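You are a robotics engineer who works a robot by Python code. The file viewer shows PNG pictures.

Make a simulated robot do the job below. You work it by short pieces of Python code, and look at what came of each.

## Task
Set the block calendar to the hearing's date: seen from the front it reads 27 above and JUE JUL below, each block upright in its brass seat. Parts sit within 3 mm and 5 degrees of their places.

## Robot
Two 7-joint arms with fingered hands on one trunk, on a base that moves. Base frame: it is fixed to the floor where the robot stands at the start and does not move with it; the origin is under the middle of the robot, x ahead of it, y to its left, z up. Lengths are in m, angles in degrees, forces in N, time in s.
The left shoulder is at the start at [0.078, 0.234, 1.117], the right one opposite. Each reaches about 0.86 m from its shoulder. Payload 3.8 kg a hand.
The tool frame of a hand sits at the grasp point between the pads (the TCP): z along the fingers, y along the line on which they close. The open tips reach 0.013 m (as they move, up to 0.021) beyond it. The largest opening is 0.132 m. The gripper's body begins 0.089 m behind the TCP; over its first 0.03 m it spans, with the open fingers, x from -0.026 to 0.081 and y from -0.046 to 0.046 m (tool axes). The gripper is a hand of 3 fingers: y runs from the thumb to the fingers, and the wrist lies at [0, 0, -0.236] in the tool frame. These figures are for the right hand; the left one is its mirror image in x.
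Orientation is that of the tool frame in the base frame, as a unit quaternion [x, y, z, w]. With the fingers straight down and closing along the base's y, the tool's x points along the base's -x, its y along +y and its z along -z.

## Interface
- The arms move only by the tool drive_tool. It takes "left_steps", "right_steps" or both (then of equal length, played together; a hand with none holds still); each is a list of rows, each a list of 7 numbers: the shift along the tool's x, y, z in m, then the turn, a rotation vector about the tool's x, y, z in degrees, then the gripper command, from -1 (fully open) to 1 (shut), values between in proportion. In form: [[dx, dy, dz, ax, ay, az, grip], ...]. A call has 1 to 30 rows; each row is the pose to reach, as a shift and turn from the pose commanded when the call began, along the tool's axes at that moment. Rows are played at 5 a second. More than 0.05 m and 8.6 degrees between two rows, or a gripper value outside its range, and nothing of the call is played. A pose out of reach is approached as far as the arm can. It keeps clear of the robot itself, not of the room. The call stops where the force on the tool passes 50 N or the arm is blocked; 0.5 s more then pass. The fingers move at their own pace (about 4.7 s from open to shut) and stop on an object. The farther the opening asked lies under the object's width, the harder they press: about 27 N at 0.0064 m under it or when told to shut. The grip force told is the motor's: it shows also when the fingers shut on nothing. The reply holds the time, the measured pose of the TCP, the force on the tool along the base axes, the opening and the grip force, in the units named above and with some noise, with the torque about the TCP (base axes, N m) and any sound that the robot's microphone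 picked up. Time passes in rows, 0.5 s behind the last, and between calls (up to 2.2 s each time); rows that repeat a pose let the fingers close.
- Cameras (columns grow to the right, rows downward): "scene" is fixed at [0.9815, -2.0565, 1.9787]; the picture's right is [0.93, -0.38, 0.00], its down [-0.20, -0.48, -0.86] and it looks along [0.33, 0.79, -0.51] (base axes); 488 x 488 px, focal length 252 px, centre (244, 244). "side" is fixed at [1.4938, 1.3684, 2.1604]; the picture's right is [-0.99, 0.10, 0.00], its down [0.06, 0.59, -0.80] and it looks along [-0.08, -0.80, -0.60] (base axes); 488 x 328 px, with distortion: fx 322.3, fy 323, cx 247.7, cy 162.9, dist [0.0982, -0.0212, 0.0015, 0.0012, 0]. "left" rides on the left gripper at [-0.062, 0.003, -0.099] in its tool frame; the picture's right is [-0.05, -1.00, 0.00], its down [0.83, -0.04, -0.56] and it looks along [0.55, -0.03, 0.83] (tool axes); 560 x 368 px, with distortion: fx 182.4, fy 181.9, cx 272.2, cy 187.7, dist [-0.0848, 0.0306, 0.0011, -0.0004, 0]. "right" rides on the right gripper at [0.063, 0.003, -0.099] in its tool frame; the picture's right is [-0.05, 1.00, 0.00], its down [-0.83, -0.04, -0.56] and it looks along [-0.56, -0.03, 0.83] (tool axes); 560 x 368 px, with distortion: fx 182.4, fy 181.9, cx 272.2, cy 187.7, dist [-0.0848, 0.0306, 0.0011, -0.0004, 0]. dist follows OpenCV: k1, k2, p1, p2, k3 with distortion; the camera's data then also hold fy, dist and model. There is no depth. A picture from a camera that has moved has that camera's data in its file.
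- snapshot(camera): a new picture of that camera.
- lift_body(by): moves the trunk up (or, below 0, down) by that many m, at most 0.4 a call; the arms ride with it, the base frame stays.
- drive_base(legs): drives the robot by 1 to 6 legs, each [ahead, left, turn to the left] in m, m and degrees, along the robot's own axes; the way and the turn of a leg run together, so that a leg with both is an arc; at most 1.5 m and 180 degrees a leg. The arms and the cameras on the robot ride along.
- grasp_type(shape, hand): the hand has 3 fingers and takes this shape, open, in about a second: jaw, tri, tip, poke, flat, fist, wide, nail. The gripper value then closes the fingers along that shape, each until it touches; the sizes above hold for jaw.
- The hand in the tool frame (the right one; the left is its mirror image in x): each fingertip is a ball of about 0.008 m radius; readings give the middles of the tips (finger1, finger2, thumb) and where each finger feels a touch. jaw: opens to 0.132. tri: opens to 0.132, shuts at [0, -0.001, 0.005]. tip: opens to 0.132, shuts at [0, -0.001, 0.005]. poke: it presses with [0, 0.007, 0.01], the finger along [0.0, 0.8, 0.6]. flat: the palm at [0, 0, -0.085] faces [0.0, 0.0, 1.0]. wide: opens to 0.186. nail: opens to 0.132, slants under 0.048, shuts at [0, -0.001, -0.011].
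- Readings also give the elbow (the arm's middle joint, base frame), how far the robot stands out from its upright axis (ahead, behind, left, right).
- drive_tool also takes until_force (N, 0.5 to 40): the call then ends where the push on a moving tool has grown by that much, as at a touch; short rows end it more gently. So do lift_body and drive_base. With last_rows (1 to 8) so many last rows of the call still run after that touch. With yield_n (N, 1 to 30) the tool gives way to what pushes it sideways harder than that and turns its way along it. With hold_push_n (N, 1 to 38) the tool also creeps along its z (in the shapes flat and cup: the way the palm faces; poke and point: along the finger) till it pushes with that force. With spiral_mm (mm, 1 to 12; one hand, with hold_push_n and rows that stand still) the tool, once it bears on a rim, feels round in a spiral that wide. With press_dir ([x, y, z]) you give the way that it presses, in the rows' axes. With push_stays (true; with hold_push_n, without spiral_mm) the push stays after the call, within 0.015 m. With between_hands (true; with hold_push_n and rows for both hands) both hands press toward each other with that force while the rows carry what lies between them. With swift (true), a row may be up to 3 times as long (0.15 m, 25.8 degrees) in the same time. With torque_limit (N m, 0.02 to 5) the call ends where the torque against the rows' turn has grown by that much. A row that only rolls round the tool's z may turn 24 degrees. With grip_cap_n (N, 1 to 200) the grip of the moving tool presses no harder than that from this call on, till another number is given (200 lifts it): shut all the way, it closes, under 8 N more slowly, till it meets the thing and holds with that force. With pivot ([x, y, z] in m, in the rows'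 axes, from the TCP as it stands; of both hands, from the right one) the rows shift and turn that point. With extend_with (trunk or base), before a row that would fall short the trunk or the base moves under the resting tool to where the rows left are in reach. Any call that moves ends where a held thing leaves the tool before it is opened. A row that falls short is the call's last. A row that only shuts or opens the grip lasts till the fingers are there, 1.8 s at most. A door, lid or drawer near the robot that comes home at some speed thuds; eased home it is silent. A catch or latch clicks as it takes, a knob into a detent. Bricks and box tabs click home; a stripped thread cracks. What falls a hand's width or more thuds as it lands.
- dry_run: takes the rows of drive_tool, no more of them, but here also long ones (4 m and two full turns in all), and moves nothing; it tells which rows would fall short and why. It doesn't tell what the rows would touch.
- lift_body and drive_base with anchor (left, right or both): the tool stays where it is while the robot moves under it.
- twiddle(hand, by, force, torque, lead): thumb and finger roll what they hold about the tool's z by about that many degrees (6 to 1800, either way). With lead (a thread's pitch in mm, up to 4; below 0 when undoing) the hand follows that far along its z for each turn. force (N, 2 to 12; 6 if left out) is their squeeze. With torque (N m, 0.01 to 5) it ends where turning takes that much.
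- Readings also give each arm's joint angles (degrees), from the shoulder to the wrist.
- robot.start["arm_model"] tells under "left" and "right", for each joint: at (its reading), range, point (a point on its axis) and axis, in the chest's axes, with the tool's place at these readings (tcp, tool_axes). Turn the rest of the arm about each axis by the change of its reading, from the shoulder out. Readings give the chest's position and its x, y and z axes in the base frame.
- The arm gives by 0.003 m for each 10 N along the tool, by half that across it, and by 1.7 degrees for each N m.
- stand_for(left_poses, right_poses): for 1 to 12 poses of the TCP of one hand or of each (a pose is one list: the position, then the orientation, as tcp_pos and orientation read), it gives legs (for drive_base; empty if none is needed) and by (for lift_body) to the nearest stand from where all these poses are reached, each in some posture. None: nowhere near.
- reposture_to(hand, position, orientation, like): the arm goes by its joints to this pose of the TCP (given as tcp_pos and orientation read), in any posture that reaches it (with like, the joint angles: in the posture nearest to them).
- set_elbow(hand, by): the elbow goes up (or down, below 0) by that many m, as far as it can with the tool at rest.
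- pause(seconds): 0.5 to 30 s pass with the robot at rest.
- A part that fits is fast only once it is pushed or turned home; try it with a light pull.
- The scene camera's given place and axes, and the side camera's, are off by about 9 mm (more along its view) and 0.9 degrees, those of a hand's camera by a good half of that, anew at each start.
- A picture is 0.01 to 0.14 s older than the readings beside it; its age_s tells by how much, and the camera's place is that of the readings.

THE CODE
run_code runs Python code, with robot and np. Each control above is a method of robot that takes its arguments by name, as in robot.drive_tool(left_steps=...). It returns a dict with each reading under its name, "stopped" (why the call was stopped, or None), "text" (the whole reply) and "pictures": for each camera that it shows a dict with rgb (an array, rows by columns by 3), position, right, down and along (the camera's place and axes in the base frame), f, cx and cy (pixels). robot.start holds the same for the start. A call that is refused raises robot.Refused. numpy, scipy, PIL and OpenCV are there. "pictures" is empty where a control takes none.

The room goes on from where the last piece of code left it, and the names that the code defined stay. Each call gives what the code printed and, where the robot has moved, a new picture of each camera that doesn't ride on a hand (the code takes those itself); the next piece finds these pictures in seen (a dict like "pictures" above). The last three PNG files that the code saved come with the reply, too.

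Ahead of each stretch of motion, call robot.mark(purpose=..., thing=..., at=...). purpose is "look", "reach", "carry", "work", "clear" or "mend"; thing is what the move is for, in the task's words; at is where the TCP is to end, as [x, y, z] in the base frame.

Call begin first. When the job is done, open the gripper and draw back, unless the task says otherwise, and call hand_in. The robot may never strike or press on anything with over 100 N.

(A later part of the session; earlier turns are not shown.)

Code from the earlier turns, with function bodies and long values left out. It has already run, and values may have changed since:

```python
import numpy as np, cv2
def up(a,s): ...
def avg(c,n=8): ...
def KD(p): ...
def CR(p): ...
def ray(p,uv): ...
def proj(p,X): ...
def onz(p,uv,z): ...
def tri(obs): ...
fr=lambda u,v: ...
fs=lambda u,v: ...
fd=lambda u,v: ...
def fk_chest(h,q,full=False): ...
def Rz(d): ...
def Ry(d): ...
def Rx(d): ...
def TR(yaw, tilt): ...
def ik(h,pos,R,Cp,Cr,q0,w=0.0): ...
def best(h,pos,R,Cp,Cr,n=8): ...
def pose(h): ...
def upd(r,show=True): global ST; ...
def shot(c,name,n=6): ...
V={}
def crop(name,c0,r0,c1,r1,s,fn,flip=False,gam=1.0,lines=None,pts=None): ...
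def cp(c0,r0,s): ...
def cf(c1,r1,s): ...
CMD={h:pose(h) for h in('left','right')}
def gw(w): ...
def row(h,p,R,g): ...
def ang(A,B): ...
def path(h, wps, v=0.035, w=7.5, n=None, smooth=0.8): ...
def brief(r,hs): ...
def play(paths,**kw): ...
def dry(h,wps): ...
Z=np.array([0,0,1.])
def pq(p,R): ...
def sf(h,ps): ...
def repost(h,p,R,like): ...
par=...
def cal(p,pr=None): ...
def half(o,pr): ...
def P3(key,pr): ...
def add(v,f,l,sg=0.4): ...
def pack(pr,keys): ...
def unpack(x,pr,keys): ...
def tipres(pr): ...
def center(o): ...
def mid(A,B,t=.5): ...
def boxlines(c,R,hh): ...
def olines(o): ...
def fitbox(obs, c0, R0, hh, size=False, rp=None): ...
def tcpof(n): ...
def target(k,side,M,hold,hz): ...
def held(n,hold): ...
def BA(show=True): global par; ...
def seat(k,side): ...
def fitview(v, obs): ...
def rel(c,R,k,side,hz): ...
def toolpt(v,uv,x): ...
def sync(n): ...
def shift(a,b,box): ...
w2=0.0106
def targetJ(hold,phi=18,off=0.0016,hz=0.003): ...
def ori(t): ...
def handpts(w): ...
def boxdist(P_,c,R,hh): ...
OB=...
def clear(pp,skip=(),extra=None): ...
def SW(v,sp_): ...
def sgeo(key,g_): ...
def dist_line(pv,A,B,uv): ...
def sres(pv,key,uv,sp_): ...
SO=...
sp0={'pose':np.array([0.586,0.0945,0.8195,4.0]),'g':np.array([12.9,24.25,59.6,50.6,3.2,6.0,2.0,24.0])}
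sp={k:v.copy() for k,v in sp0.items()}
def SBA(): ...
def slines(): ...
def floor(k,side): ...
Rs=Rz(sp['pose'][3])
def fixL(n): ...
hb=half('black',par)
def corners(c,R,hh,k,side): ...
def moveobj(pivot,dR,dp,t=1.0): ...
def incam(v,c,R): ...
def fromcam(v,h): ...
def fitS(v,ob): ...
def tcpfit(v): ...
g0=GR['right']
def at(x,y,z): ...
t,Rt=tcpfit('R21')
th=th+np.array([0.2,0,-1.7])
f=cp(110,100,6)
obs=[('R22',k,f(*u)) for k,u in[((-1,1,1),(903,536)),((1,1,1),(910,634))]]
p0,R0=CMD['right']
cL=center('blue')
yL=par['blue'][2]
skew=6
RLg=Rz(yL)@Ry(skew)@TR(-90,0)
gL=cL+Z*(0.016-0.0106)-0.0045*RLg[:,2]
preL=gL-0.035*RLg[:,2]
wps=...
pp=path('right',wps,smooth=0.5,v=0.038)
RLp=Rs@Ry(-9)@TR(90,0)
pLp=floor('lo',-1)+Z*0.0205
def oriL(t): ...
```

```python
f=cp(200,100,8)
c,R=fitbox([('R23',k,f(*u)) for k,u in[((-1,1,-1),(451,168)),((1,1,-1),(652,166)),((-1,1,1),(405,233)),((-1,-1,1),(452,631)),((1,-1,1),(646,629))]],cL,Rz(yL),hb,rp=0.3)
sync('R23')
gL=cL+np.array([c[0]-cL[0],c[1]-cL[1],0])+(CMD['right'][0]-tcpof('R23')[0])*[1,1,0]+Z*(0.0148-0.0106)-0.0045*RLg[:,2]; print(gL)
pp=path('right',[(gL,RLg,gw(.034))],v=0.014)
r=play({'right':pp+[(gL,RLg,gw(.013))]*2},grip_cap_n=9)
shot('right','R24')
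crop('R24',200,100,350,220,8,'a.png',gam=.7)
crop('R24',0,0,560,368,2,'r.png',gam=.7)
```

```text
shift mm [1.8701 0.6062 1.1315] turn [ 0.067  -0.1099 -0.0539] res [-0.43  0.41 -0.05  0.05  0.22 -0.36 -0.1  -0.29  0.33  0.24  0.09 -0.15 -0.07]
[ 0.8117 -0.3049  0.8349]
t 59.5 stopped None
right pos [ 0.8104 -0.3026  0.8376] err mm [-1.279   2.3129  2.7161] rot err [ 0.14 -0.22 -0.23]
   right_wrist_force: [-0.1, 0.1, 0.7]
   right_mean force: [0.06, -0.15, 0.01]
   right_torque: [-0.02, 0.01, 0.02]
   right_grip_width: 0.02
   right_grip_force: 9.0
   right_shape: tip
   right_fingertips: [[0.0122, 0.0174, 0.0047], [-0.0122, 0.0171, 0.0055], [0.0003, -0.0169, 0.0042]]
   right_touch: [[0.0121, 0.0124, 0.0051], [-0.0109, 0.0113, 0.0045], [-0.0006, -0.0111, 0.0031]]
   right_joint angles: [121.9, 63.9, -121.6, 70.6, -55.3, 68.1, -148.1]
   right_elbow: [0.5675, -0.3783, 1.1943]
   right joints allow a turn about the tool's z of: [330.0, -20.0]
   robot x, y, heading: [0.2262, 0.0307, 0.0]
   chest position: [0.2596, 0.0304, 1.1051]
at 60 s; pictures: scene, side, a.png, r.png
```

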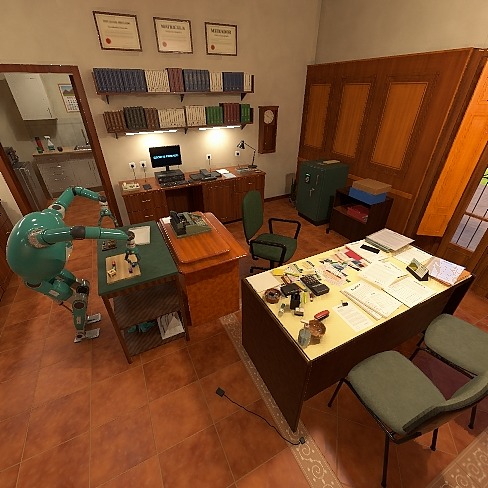

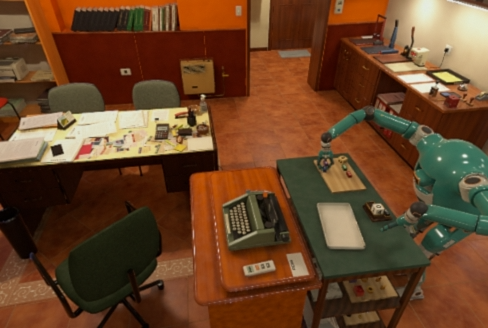

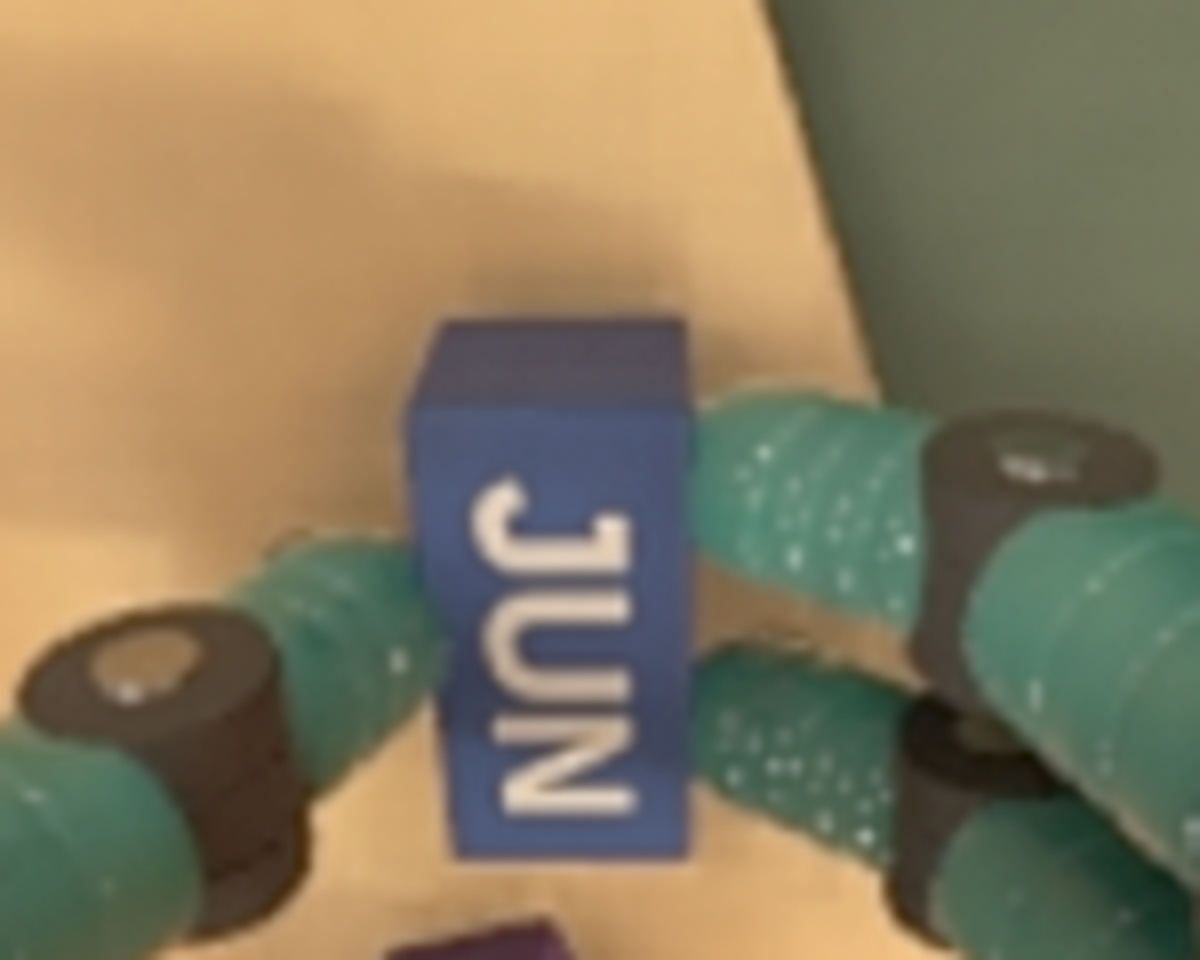

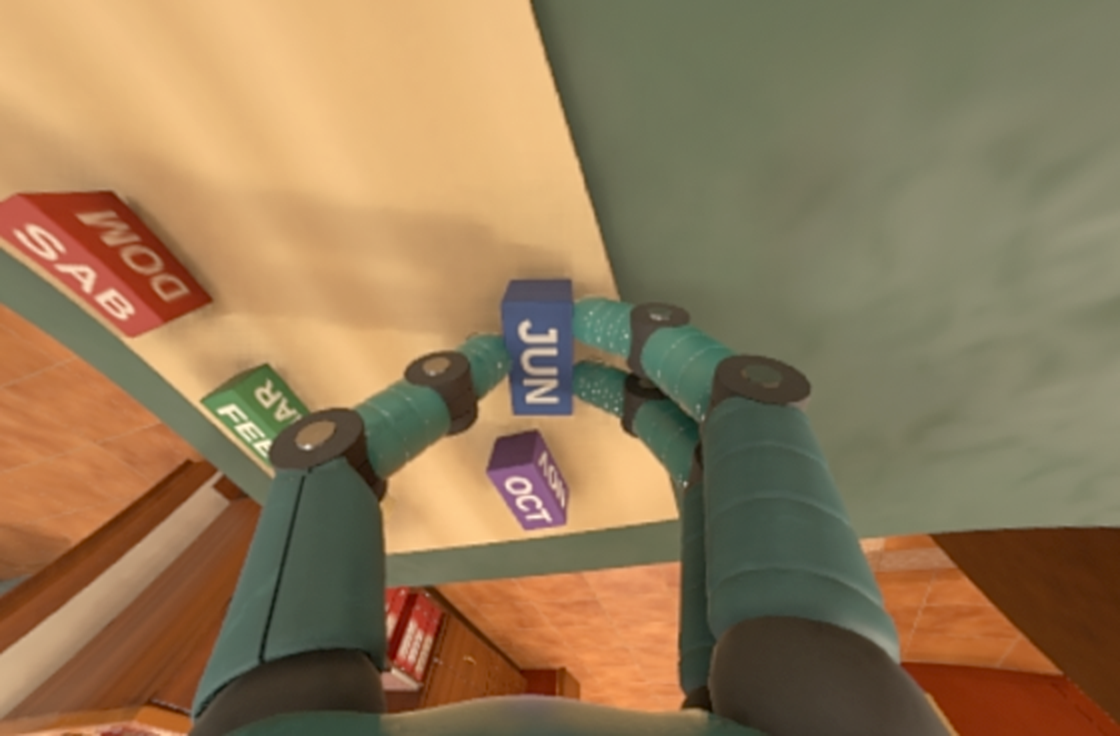

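```python
c,R=fitbox([('R24',k,f(*u)) for k,u in[((-1,1,-1),(440,319)),((1,1,-1),(685,315)),((-1,1,1),(403,405)),((1,1,1),(694,405)),((-1,-1,1),(452,862)),((1,-1,1),(693,862))]],cL,Rz(yL),hb,rp=1)
t,Rt=tcpof('R24'); hL=(Rt.T@(c-t),Rt.T@R); print(t,hL)
print('tips in bar frame',[(hL[1].T@(x-hL[0])*1000).round(1) for x in V['R24']['tips']])
print([toolpt('R24',cp(0,0,2)(*u),x)[1:].round(1) for u,x in zip([(436,366),(316,436),(659,315),(762,375)],[.009,.011,.021,.023])])
ML=Rz(180)
def targetL(hold,tilt=2):
    Rb=Rs@Ry(-tilt); c=floor('lo',-1)+Rs@np.array([-0.0106-0.0006,0,0])+Rb@np.array([w2,0,w2]); Rt=Rb@ML@hold[1].T; return c-Rt@hold[0],Rt
OB['step']=(SW([60,0,14.3],sp),Rs,np.array([0.0268,0.054,0.0143]))
OB['low']=(SW([0,0,0],sp),Rs,np.array([0.0145,0.052,0.0038]))
for tl in(0,2,4):
    pLp,RLp=targetL(hL,tl); print(tl,pLp,[{k:v[0] for k,v in clear([(pLp,RLp,gw(w))]).items() if k in('A','step','low','JUE')} for w in(.019,.025)])
pLp,RLp=targetL(hL,2)
sync('R24'); p0,R0=CMD['right']
def oriL(t): return Rz(-162.4*t)@mid(R0,Rz(162.4)@RLp,t)
wps=[(p0+np.array([0,0.005,0.035]),oriL(0.03)),(np.array([0.68,-0.11,0.885]),oriL(0.55)),(pLp+np.array([-0.008,-0.012,0.042]),RLp),(pLp+0.012*Z,RLp)]
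pp=path('right',wps,w=7.8,v=0.03,smooth=0.6); print(len(pp),clear(pp,skip=['blue'],extra=[[*(hL[0]+hL[1]@[0,s,0]),0.015] for s in(-.02,0,.02)]))
print(robot.dry_run(right_steps=[row('right',*x) for x in pp])['text'])
```

```text
shift mm [-0.4491  1.3147  0.4268] turn [-0.3911  2.3982 -0.7669] res [ 0.29 -0.1   0.47 -0.29 -0.09  0.46 -0.48 -0.2   0.18 -0.02 -0.27  0.12 -0.16  0.96 -0.31]
[ 0.8095 -0.3038  0.837 ] (array([-0.0012,  0.0007,  0.0104]), array([[-0.0097,  0.9998,  0.019 ],
       [ 0.998 ,  0.0109, -0.0622],
       [-0.0624,  0.0184, -0.9979]]))
tips in bar frame [array([16.9, 13.4,  4.9]), array([ 16.8, -11. ,   3.6]), array([-17.2,   1.2,   7.3])]
[array([-28.4, -14.6]), array([-47.2, -44.2]), array([ 32.3, -14.1]), array([ 42.9, -46. ])]
0 [0.5862 0.0671 0.8392] [{'A': np.float64(18.2), 'step': np.float64(0.6), 'low': np.float64(2.4), 'JUE': np.float64(12.2)}, {'A': np.float64(18.2), 'step': np.float64(-1.3), 'low': np.float64(3.5), 'JUE': np.float64(13.4)}]
2 [0.5855 0.067  0.8395] [{'A': np.float64(18.4), 'step': np.float64(2.5), 'low': np.float64(2.3), 'JUE': np.float64(12.4)}, {'A': np.float64(18.4), 'step': np.float64(0.2), 'low': np.float64(3.4), 'JUE': np.float64(13.6)}]
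4 [0.5847 0.067  0.8399] [{'A': np.float64(18.8), 'step': np.float64(4.3), 'low': np.float64(2.3), 'JUE': np.float64(12.5)}, {'A': np.float64(18.8), 'step': np.float64(1.5), 'low': np.float64(3.4), 'JUE': np.float64(13.9)}]
25 {'A': (np.float64(20.2), 24), 'step': (np.float64(9.8), 24), 'low': (np.float64(4.2), 24), 'board': (np.float64(2.8), 0), 'purple': (np.float64(17.2), 0), 'red': (np.float64(38.5), 8), 'green': (np.float64(69.8), 5), 'B': (np.float64(104.0), 0), 'JUE': (np.float64(-4.2), 24)}
every row is in reach
right fingertips at the last pose, as now bent (base frame): [[0.569, 0.053, 0.846], [0.568, 0.077, 0.845], [0.603, 0.068, 0.851]]
at 60 s; pictures: scene, side
```

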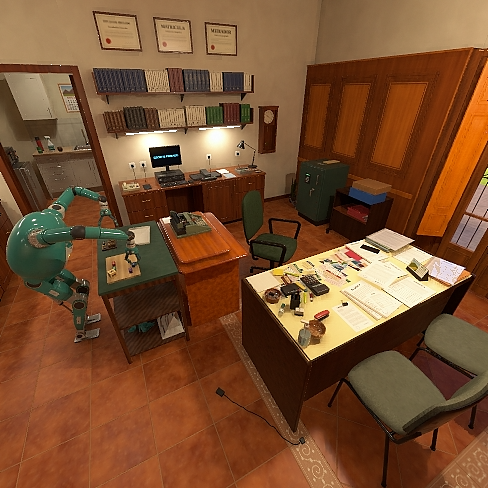

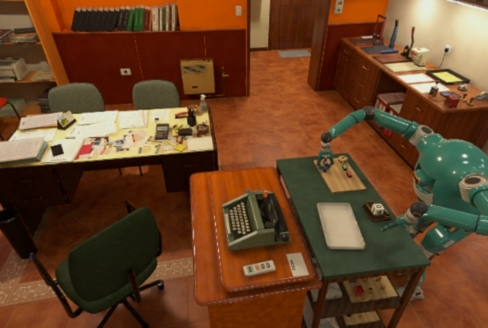

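```python
pLp,RLp=targetL(hL,4)
wps=[(p0+np.array([0,0.005,0.035]),oriL(0.03)),(np.array([0.68,-0.11,0.885]),oriL(0.55)),(pLp+np.array([-0.006,-0.014,0.04]),RLp),(pLp+0.011*Z,RLp)]
pp=path('right',wps,w=7.8,v=0.03,smooth=0.6)
robot.mark(purpose='carry',thing='blue month block (JUL) to the right lower seat',at=[float(x) for x in pLp])
r=play({'right':pp})
shot('right','R25');shot('left','L25');fixL('L25')
shift('R24','R25',(255,152,285,205))
crop(cal('R25'),150,90,380,280,5,'r.png',gam=.6,lines=boxlines(*held('R25',hL),hb)+slines())
crop('R25',150,90,340,250,7,'a.png',gam=.6)
crop(cal('L25'),220,190,310,280,12,'b.png',gam=.5)
```

```text
t 65.0 stopped None
right pos [0.5842 0.0679 0.8491] err mm [-0.5423  0.9066 -1.7532] rot err [ 0.17 -0.01  0.16]
   right_wrist_force: [-0.1, -0.3, 0.8]
   right_torque: [-0.01, 0.01, 0.04]
   right_grip_width: 0.02
   right_grip_force: 9.2
   right_shape: tip
   right_fingertips: [[0.0122, 0.0174, 0.0047], [-0.0122, 0.0171, 0.0055], [0.0003, -0.0169, 0.0042]]
   right_touch: [[0.0119, 0.0113, 0.0054], [-0.0111, 0.0105, 0.0052], [0.0001, -0.0111, 0.0034]]
   right_joint angles: [150.1, 24.6, -118.6, 117.8, -76.2, 43.0, 104.5]
   right_elbow: [0.5645, -0.1355, 1.3011]
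   right joints allow a turn about the tool's z of: [100.0, -280.0]
   robot x, y, heading: [0.2262, 0.0307, 0.0]
   chest position: [0.2594, 0.0304, 1.1055]
L3 L25 cc 0.974 shift px [0.1926 0.0728] deg 0.14448088
R24 R25 cc 0.975 shift px [-0.2137  0.1103] deg -0.4918524
at 65 s; pictures: scene, side, r.png, a.png, b.png
```

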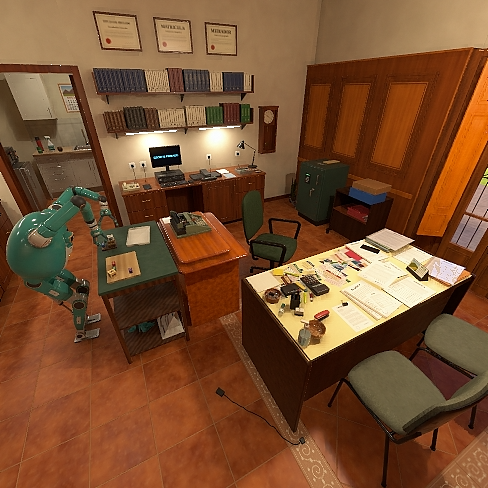

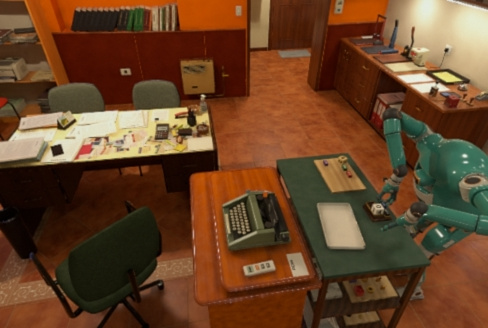

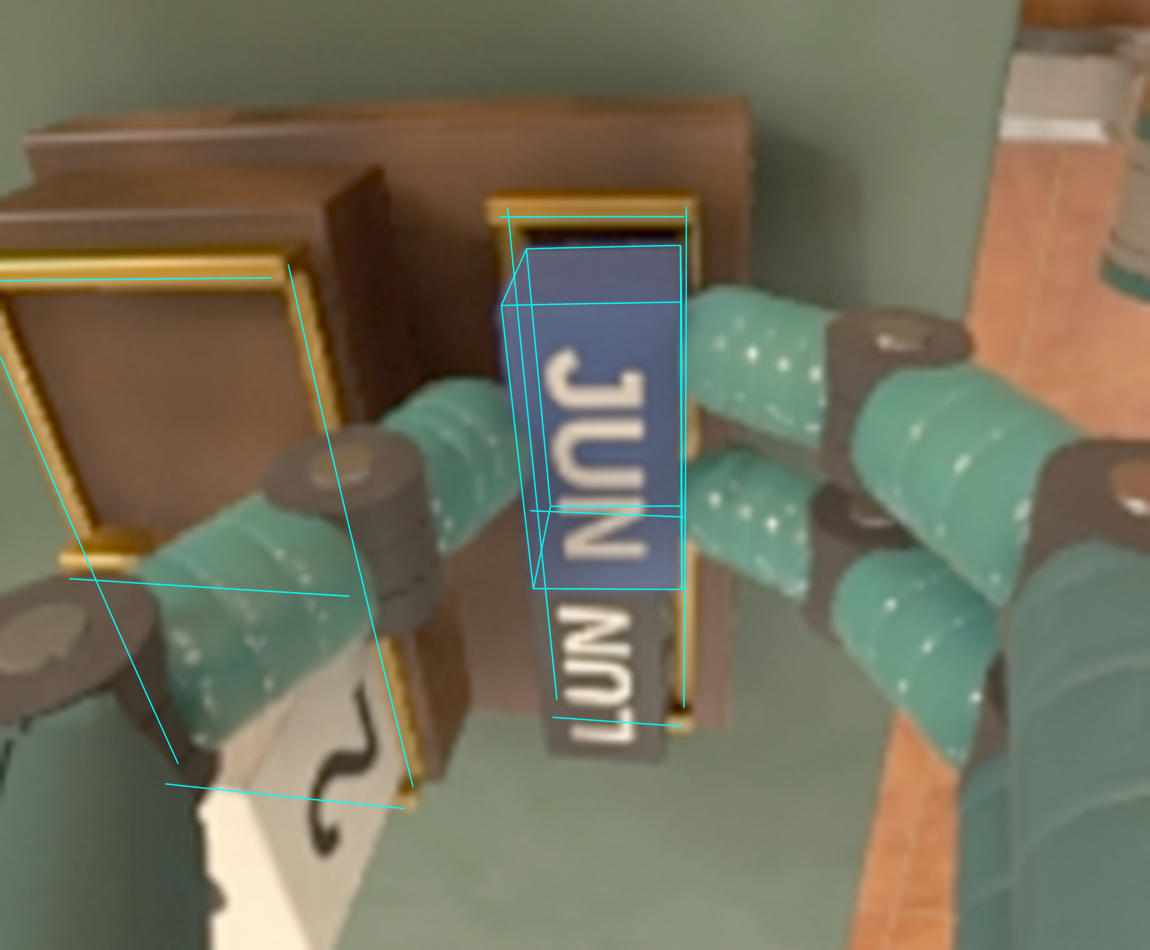

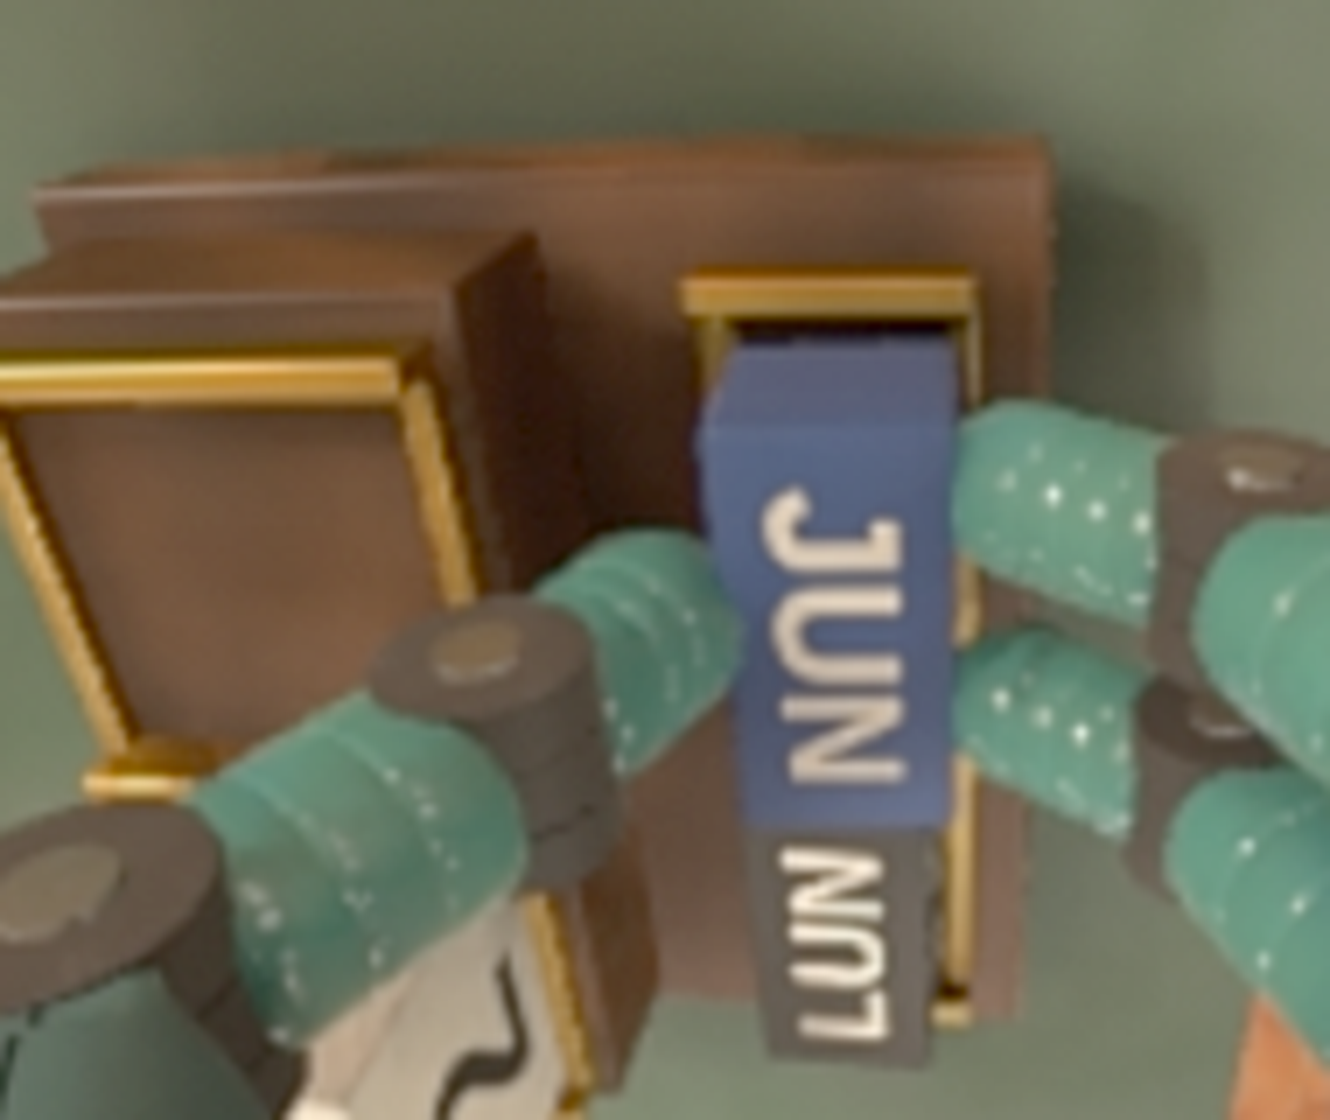

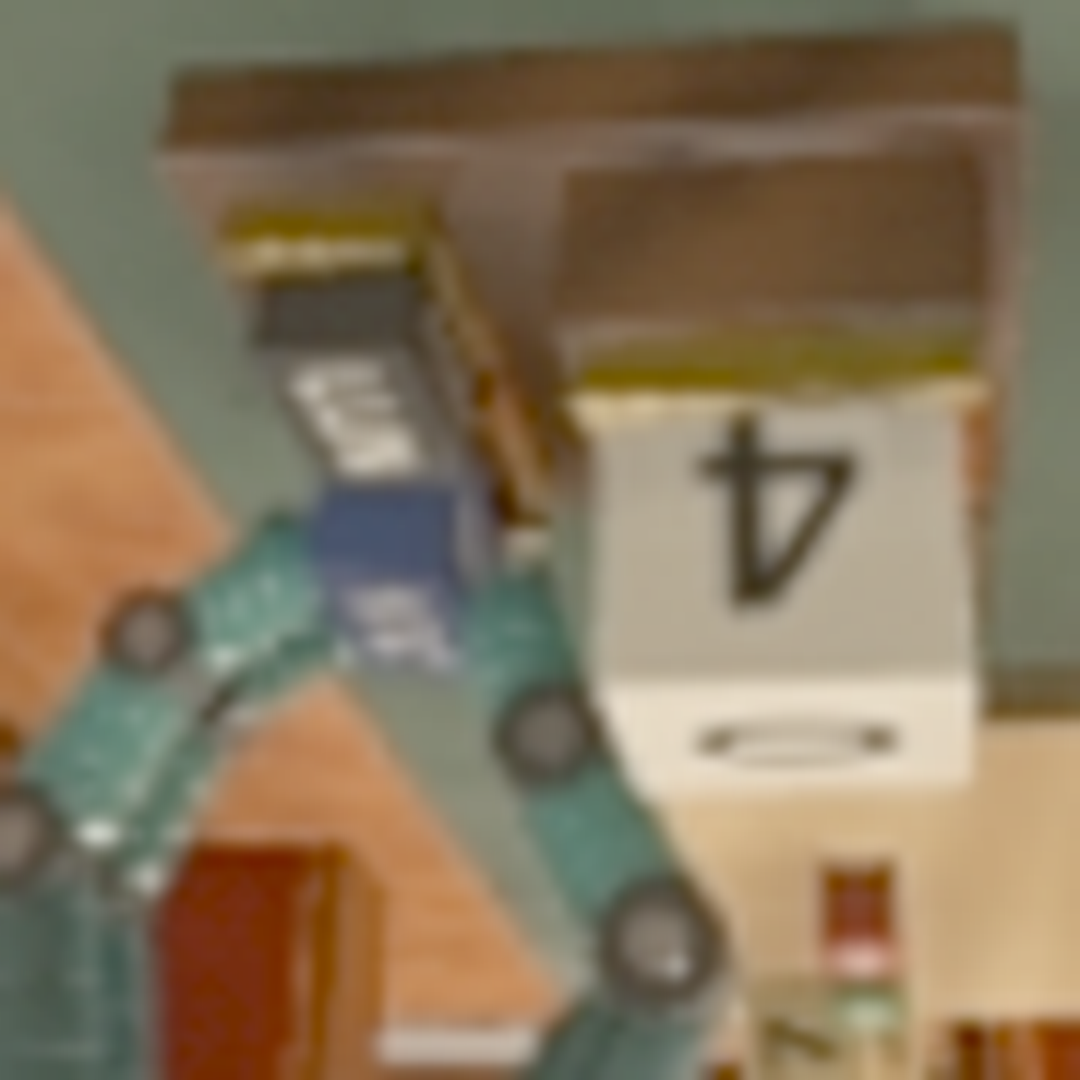

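```python
f=cp(150,90,7)
SO+=[('R25',k,f(*u),.3) for k,u in[(('end','lo',1,-1),(684,299)),(('end','lo',-1,-1),(976,295)),(('end','lo',-1,1),(970,1012)),(('fb','lo',-1),(962,800)),(('fb','lo',-1),(958,960)),(('fb','lo',1),(712,345)),(('side','up',-1),(10,383)),(('end','up',-1,-1),(397,381)),(('fb','up',-1),(422,420)),(('fb','up',-1),(458,590)),(('fb','up',-1),(540,915)),(('fb','up',1),(10,465)),(('fb','up',1),(112,735))]]
sp0['g'][6]=3.7
SBA(); Rs=Rz(sp['pose'][3]); fixL('L25')
c0,R0=held('R25',hL)
obs=[('R25',k,f(*u)) for k,u in[((1,-1,-1),(738,346)),((-1,-1,-1),(953,340)),((1,-1,1),(698,428)),((-1,-1,1),(957,424)),((1,1,1),(746,825)),((-1,1,1),(955,826))]]
fl=cp(220,190,12)
obsL=[('L25',k,fl(*u)) for k,u in[((-1,1,-1),(322,486)),((1,1,-1),(455,488)),((1,1,1),(443,590))]]
c,R=fitbox(obs,c0,R0@ML.T,hb,rp=1.5);corners(c,R,hb,'lo',-1)
c,R=fitbox(obs+obsL,c0,R0@ML.T,hb,rp=1.5);corners(c,R,hb,'lo',-1)
hcL=incam('R25',c,R)
crop(cal('L25'),220,190,310,280,12,'b.png',gam=.5,lines=boxlines(c,R,hb)+slines())
```

```text
rms 0.8673278391928682 max 3.416246798301943
pose [0.585  0.094  0.8179 4.0708]
g [13.0866 24.0675 60.0298 50.3166  3.0825  7.3116  2.2452 24.508 ]
n_L0 [ 0.4069  0.2277  0.5457 -0.0504  0.044   0.0204]
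n_L1 [ 0.7793 -0.7902  0.5291  0.1196  0.0956  0.0036]
n_L3 [-0.536  -0.133  -0.3997  0.0314 -0.0583  0.0024]
n_R1 [-0.2504  0.0194  0.2371 -0.0123 -0.0537 -0.0249]
n_R14 [ 0.3329  0.4796  0.3993 -0.0077  0.037   0.144 ]
n_R25 [ 0.0951  0.6873 -0.5851 -0.0089 -0.1045 -0.0037]
n_R5 [-0.5022  0.071   0.0094  0.0069 -0.0055 -0.0581]
n_R6 [-0.293   0.3572 -0.5039 -0.0425 -0.0653 -0.001 ]
n_R7 [ 0.4028 -0.5923  0.3845 -0.0548 -0.0216 -0.0051]
L3 L25 cc 0.974 shift px [0.1926 0.0728] deg 0.14448088
shift mm [-0.1322 -0.3186  1.8886] turn [-0.6725  0.033  -0.1249] res [-0.26 -0.1   0.19  0.1   0.29 -0.02 -0.27 -0.06  0.02  0.01  0.04  0.08 -0.18  0.01 -0.03]
    (1, 1, -1) [ 8.1  21.45 13.69]
    (1, -1, -1) [  8.08 -21.43  14.2 ]
    (-1, 1, -1) [-13.03  21.44  12.24]
    (-1, -1, -1) [-13.05 -21.44  12.75]
    turn [-3.93 -0.67 -0.02] (pitch,roll,yaw)
shift mm [-0.5302 -1.1467  3.5695] turn [-0.9771  0.8852  0.289 ] res [-0.21 -0.45  0.7  -0.34 -0.27 -0.09 -0.24 -0.19  0.13  0.58  0.54  0.78  0.64 -1.31  0.7  -1.32  0.33  1.2  -0.26  0.24  0.08]
    (1, 1, -1) [ 7.33 20.69 15.12]
    (1, -1, -1) [  7.63 -22.18  15.8 ]
    (-1, 1, -1) [-13.82  20.52  13.99]
    (-1, -1, -1) [-13.52 -22.35  14.67]
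    turn [-3.06 -0.91  0.4 ] (pitch,roll,yaw)
at 65 s; pictures: b.png
```

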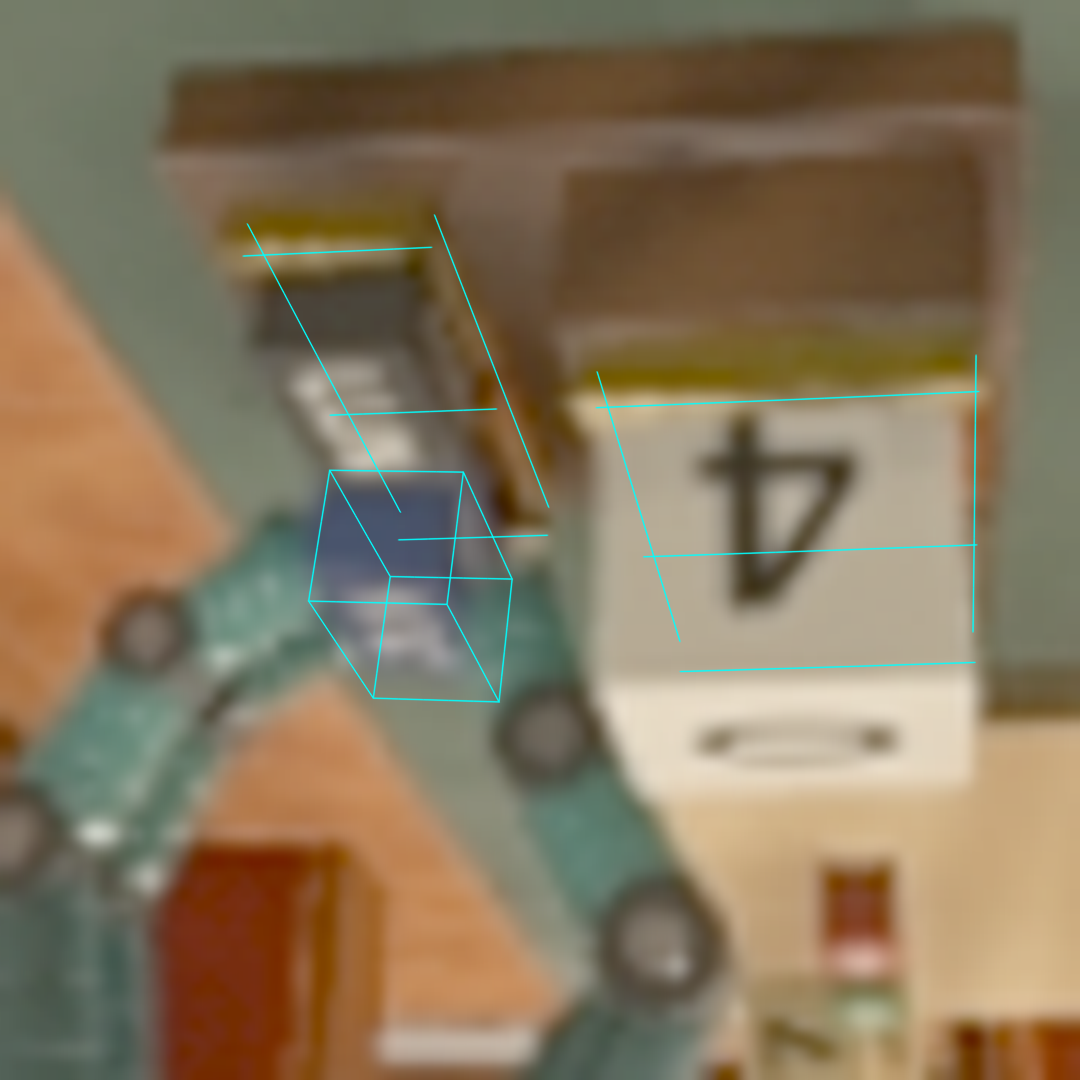

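```python
fitS('R25',[(k,f(*u)) for k,u in[(('end','lo',1,-1),(684,299)),(('end','lo',-1,-1),(976,295))]*2+[(('end','lo',-1,1),(970,1012)),(('fb','lo',-1),(962,800)),(('fb','lo',-1),(958,960)),(('fb','lo',1),(712,345)),(('side','up',-1),(10,383)),(('end','up',-1,-1),(397,381))]])
c,R=fitbox(obs,c0,R0@ML.T,hb*1.012,rp=1.5);corners(c,R,hb*1.012,'lo',-1)
hcL=incam('R25',c,R)
d=Rs@np.array([0.0017,-0.0006,0]); dR=Rs@Rx(0.4)@Rs.T
pp=[moveobj(c,dR,d*t-Z*z*1e-3,t) for t,z in[(.6,0.8),(1,2),(1,3)]]
r=play({'right':pp},until_force=2.5)
shot('right','R26');shot('left','L26');fixL('L26')
shift('R25','R26',(255,152,285,205))
crop('R26',150,90,340,250,7,'a.png',gam=.6)
crop(cal('L26'),220,190,310,280,12,'b.png',gam=.5)
```

```text
R25 [-0.1486  0.4034  0.1843 -0.038  -0.0081  0.0257] res px [ 0.  -0.2 -0.2  0.1  0.  -0.2 -0.2  0.1 -0.3  0.2 -0.2  0.2  0.6  0.3 -0.  -0.1]
shift mm [ 0.1511  0.6566 -0.1831] turn [-0.6529  0.114  -0.0983] res [-0.27 -0.1   0.18  0.1   0.3  -0.02 -0.27 -0.06  0.01  0.01  0.04  0.08 -0.17  0.03 -0.03]
    (1, 1, -1) [ 8.56 22.67 11.5 ]
    (1, -1, -1) [  8.57 -20.72  11.99]
    (-1, 1, -1) [-12.83  22.65  10.06]
    (-1, -1, -1) [-12.82 -20.74  10.55]
    turn [-3.85 -0.65  0.01] (pitch,roll,yaw)
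t 65.9 stopped None
right pos [0.5872 0.0661 0.8469] err mm [ 0.7138 -0.3376 -0.9394] rot err [-0.31  0.04  0.16]
   right_wrist_force: [0.0, -1.2, -0.9]
   right_torque: [0.0, -0.02, -0.02]
   right_grip_width: 0.0201
   right_grip_force: 8.9
   right_shape: tip
   right_fingertips: [[0.0123, 0.0171, 0.0047], [-0.0122, 0.0171, 0.0055], [-0.0001, -0.019, 0.0042]]
   right_touch: [[0.0125, 0.01, 0.0054], [-0.0101, 0.0108, 0.0053], [0.0011, -0.0108, 0.0028]]
   right_joint angles: [149.7, 24.7, -118.9, 117.5, -76.6, 42.8, 104.2]
   right_elbow: [0.5693, -0.1351, 1.3049]
   right joints allow a turn about the tool's z of: [100.0, -280.0]
   robot x, y, heading: [0.2262, 0.0307, 0.0]
   chest position: [0.2594, 0.0304, 1.1055]
L3 L26 cc 0.95 shift px [0.3636 0.0758] deg 0.27936503
R25 R26 cc 0.995 shift px [-1.1637 -0.0086] deg 0.14033504
at 66 s; pictures: scene, side, a.png, b.png
```

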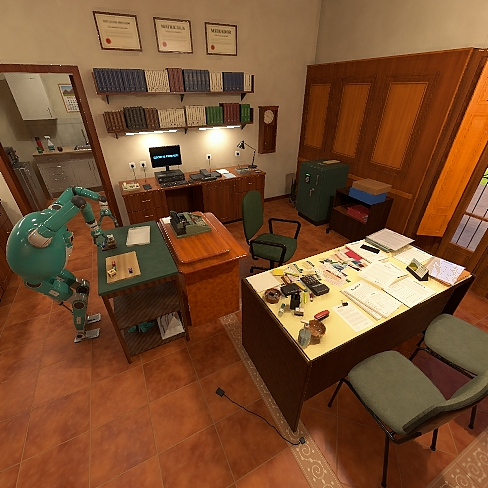

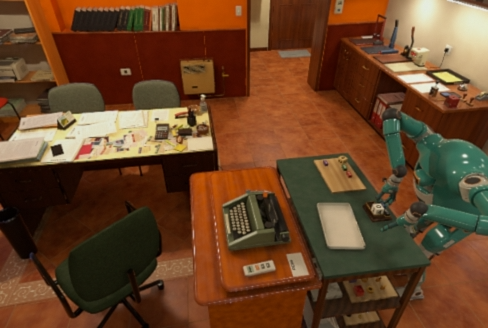

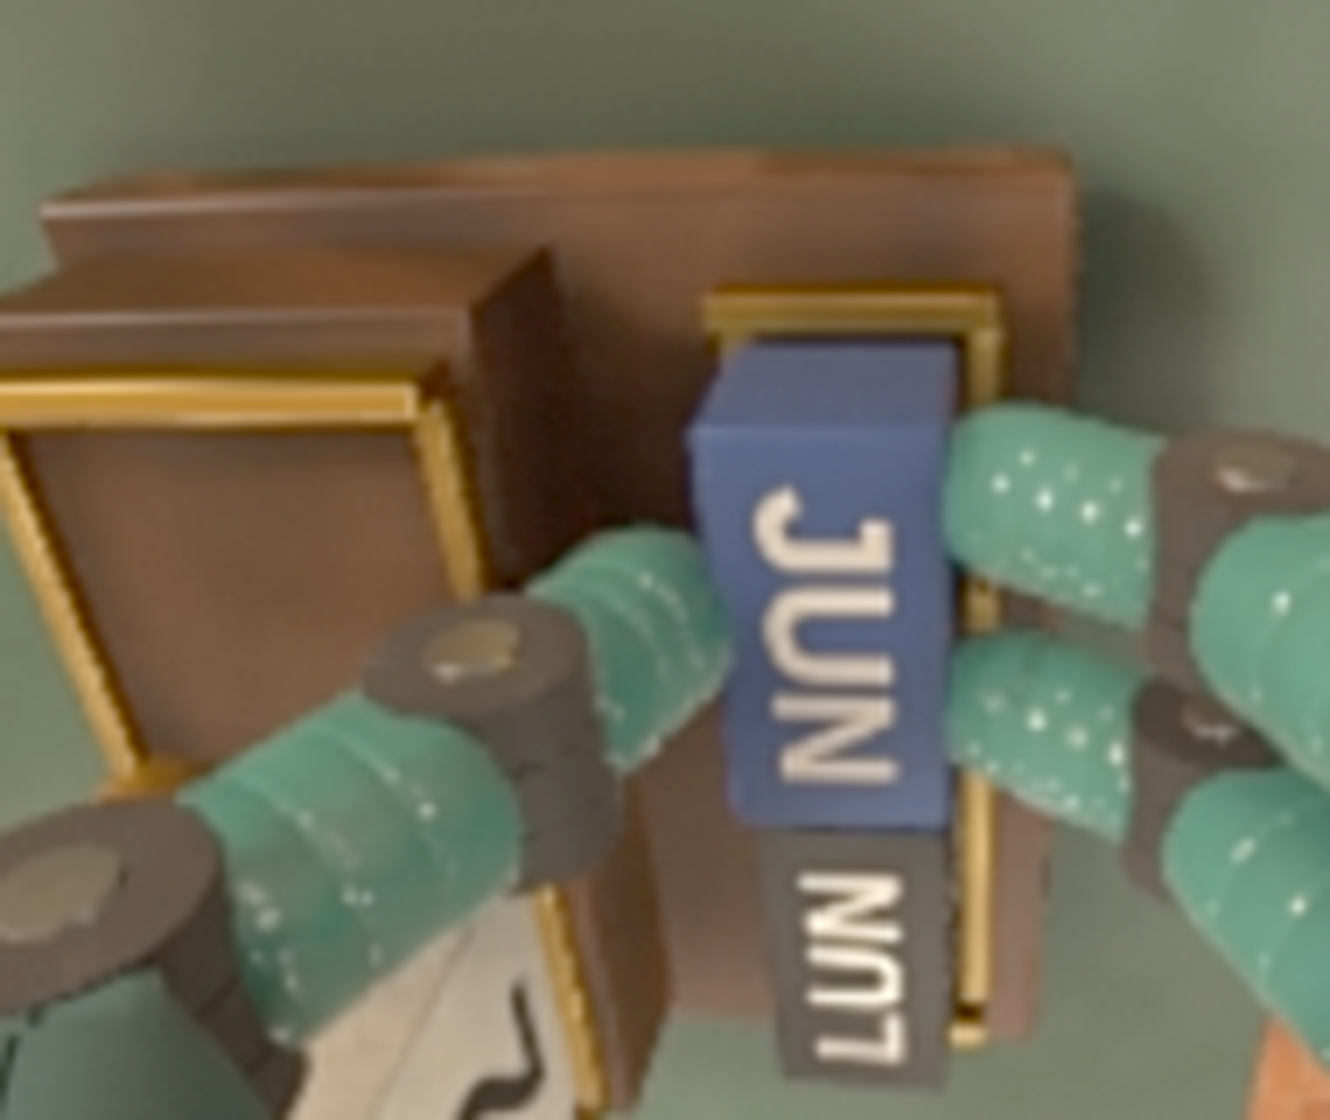

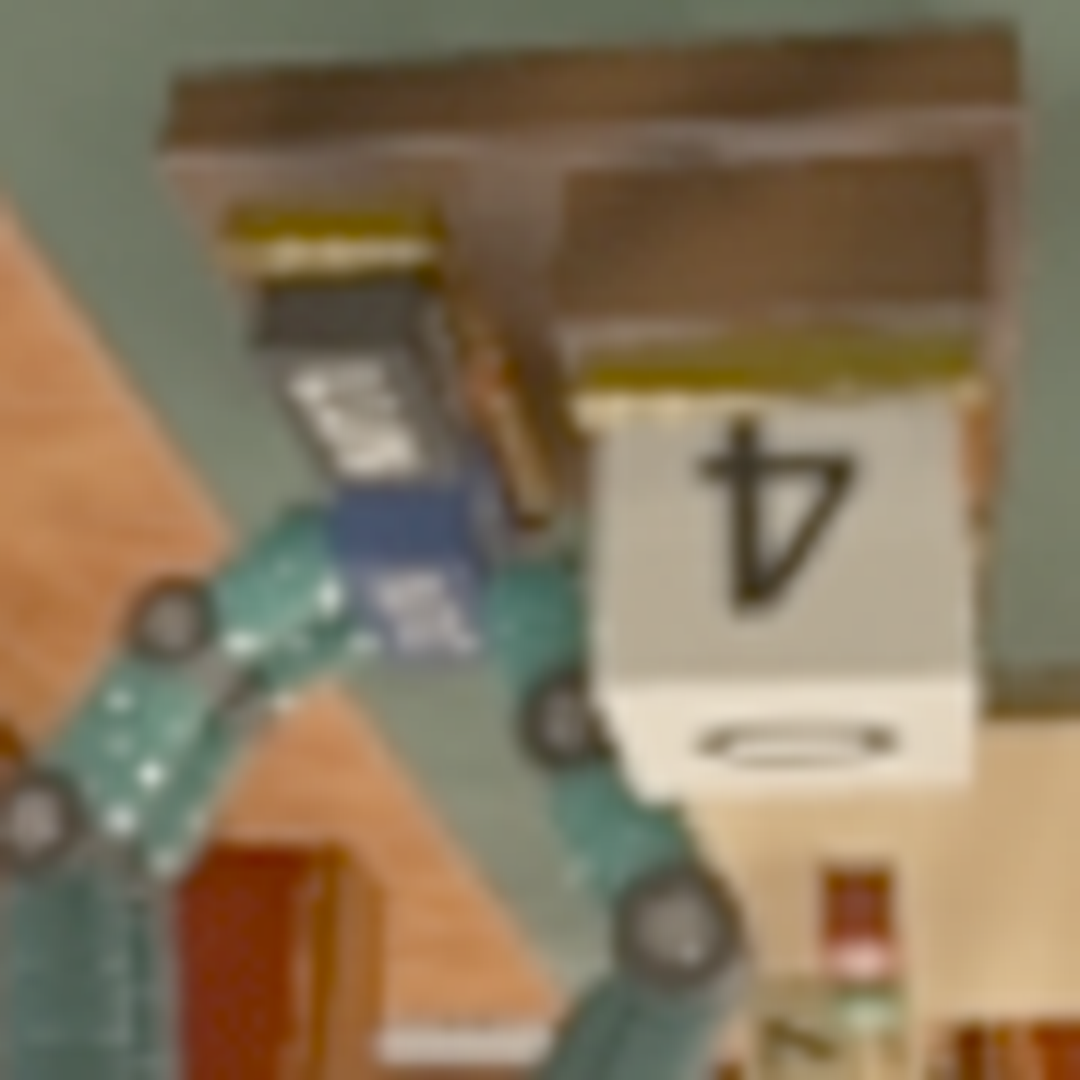

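```python
fitS('R26',[(k,f(*u)) for k,u in[(('end','lo',1,-1),(704,316)),(('end','lo',-1,-1),(999,313))]*2+[(('end','lo',-1,1),(987,1031)),(('fb','lo',-1),(981,800)),(('fb','lo',-1),(974,980)),(('fb','lo',-1),(987,370)),(('side','up',-1),(10,404)),(('end','up',-1,-1),(413,402))]])
obs=[('R26',k,f(*u)) for k,u in[((1,-1,-1),(741,344)),((-1,-1,-1),(956,343)),((1,-1,1),(688,428)),((-1,-1,1),(948,424)),((1,1,1),(733,827)),((-1,1,1),(949,829))]]
c,R=fitbox(obs,*fromcam('R26',hcL),hb*1.01,rp=2);corners(c,R,hb*1.01,'lo',-1)
hcL=incam('R26',c,R)
crop('R26',238,122,308,162,16,'a.png',gam=.6)
crop(cal('R26'),238,122,308,162,16,'b.png',gam=.6,lines=boxlines(c,R,hb*1.01)+slines())
```

```text
R26 [ 1.2679  0.2065  0.8127 -0.039   0.0153  0.0733] res px [ 0.  -0.2  0.1  0.1  0.  -0.2  0.1  0.1 -0.3  0.2 -0.3  0.3 -0.3  0.1  0.4 -0.1]
shift mm [ 0.2727 -0.3927  1.0941] turn [ 0.0471  2.2271 -0.2067] res [-0.58 -0.07 -0.02 -0.09  0.44 -0.36 -0.17  0.24  0.6  -0.24 -0.29  0.52  0.01  0.45 -0.04]
    (1, 1, -1) [10.95 21.1   9.95]
    (1, -1, -1) [ 10.84 -22.2   10.31]
    (-1, 1, -1) [-10.44  21.15   9.37]
    (-1, -1, -1) [-10.54 -22.16   9.73]
    turn [-1.56 -0.47 -0.14] (pitch,roll,yaw)
at 66 s; pictures: a.png, b.png
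```

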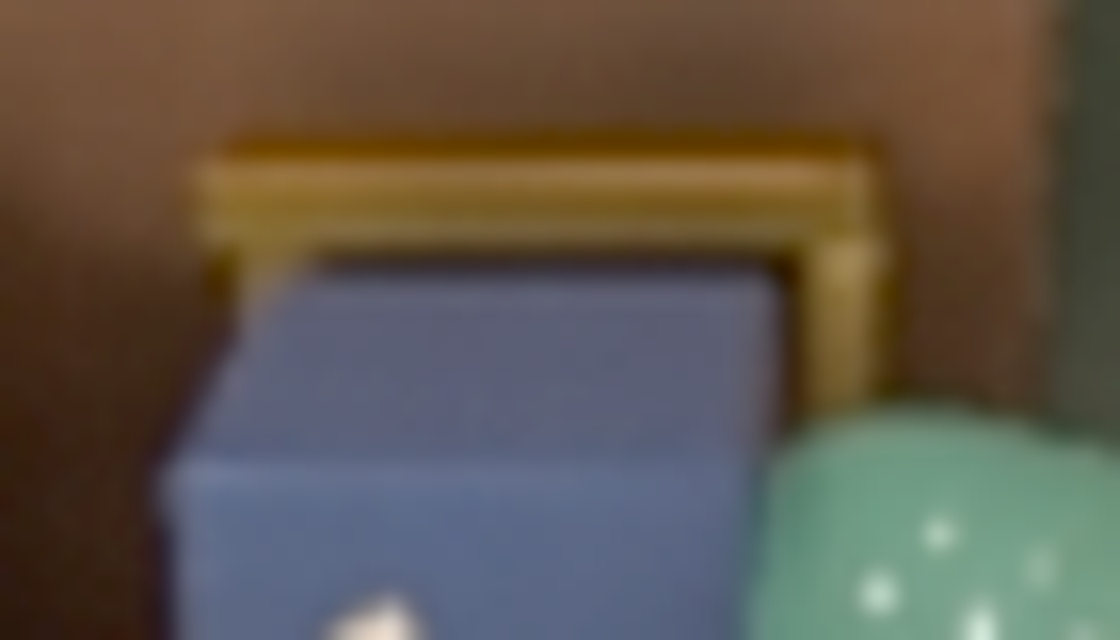

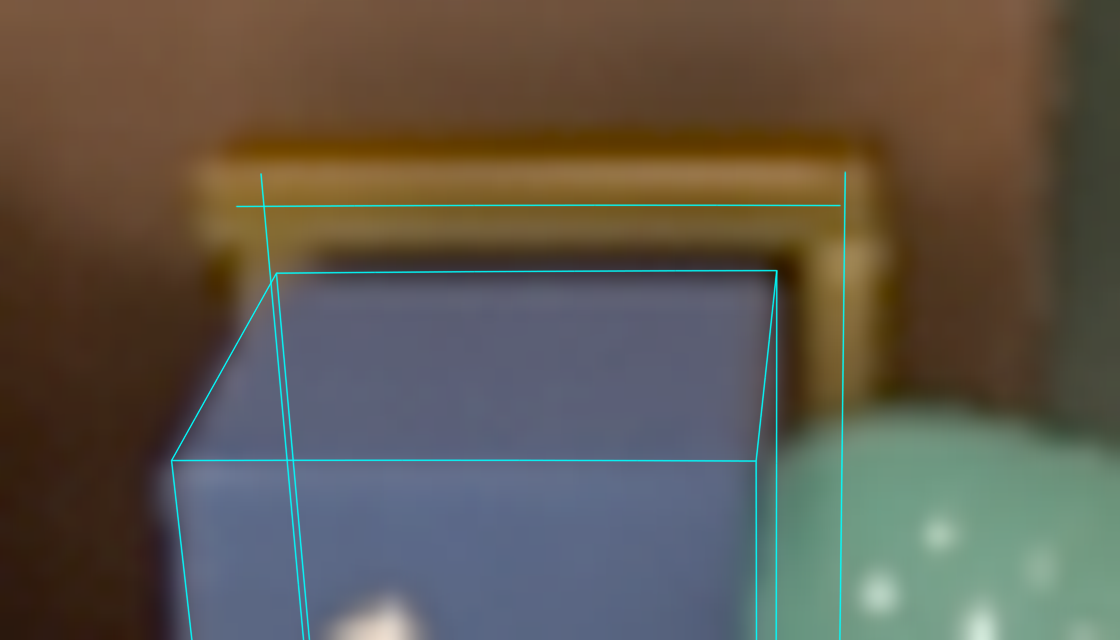

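```python
edge=c+R@(hb*[0,0,-1]); d=Rs@np.array([-0.0002,0.0002,0]); dR=Rs@Ry(-1.8)@Rx(0.3)@Rs.T
pp=[moveobj(edge,dR,d*t-Z*z*1e-3,t) for t,z in[(.4,1),(.8,2.5),(1,4),(1,5.5),(1,6.8),(1,7.8),(1,8.6),(1,9.3),(1,10)]]
r=play({'right':pp},until_force=3)
shot('right','R27');shot('left','L27');fixL('L27')
shift('R26','R27',(255,152,285,205))
crop('R27',150,90,340,260,7,'a.png',gam=.6)
crop(cal('L27'),220,190,310,280,12,'b.png',gam=.5)
```

```text
t 68.0 stopped None
right pos [0.5861 0.0662 0.8389] err mm [ 0.4448 -0.2742  1.0969] rot err [0.13 0.39 0.14]
   right_wrist_force: [1.2, -1.6, 2.7]
   right_torque: [-0.01, 0.02, 0.02]
   right_grip_width: 0.02
   right_grip_force: 9.5
   right_shape: tip
   right_fingertips: [[0.0123, 0.0171, 0.0047], [-0.0122, 0.0171, 0.0055], [-0.0001, -0.019, 0.0042]]
   right_touch: [[0.0124, 0.0102, 0.0047], [-0.0108, 0.0111, 0.005], [0.0, -0.0111, 0.003]]
   right_joint angles: [150.1, 23.4, -120.4, 119.1, -81.2, 40.4, 109.4]
   right_elbow: [0.5663, -0.1285, 1.2987]
   right joints allow a turn about the tool's z of: [90.0, -280.0]
   robot x, y, heading: [0.2262, 0.0307, 0.0]
   chest position: [0.2595, 0.0304, 1.1055]
L3 L27 cc 0.972 shift px [0.1372 0.1017] deg 0.12443555
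R26 R27 cc 0.999 shift px [0.0229 0.1144] deg -0.11848015
at 68 s; pictures: scene, side, a.png, b.png
```

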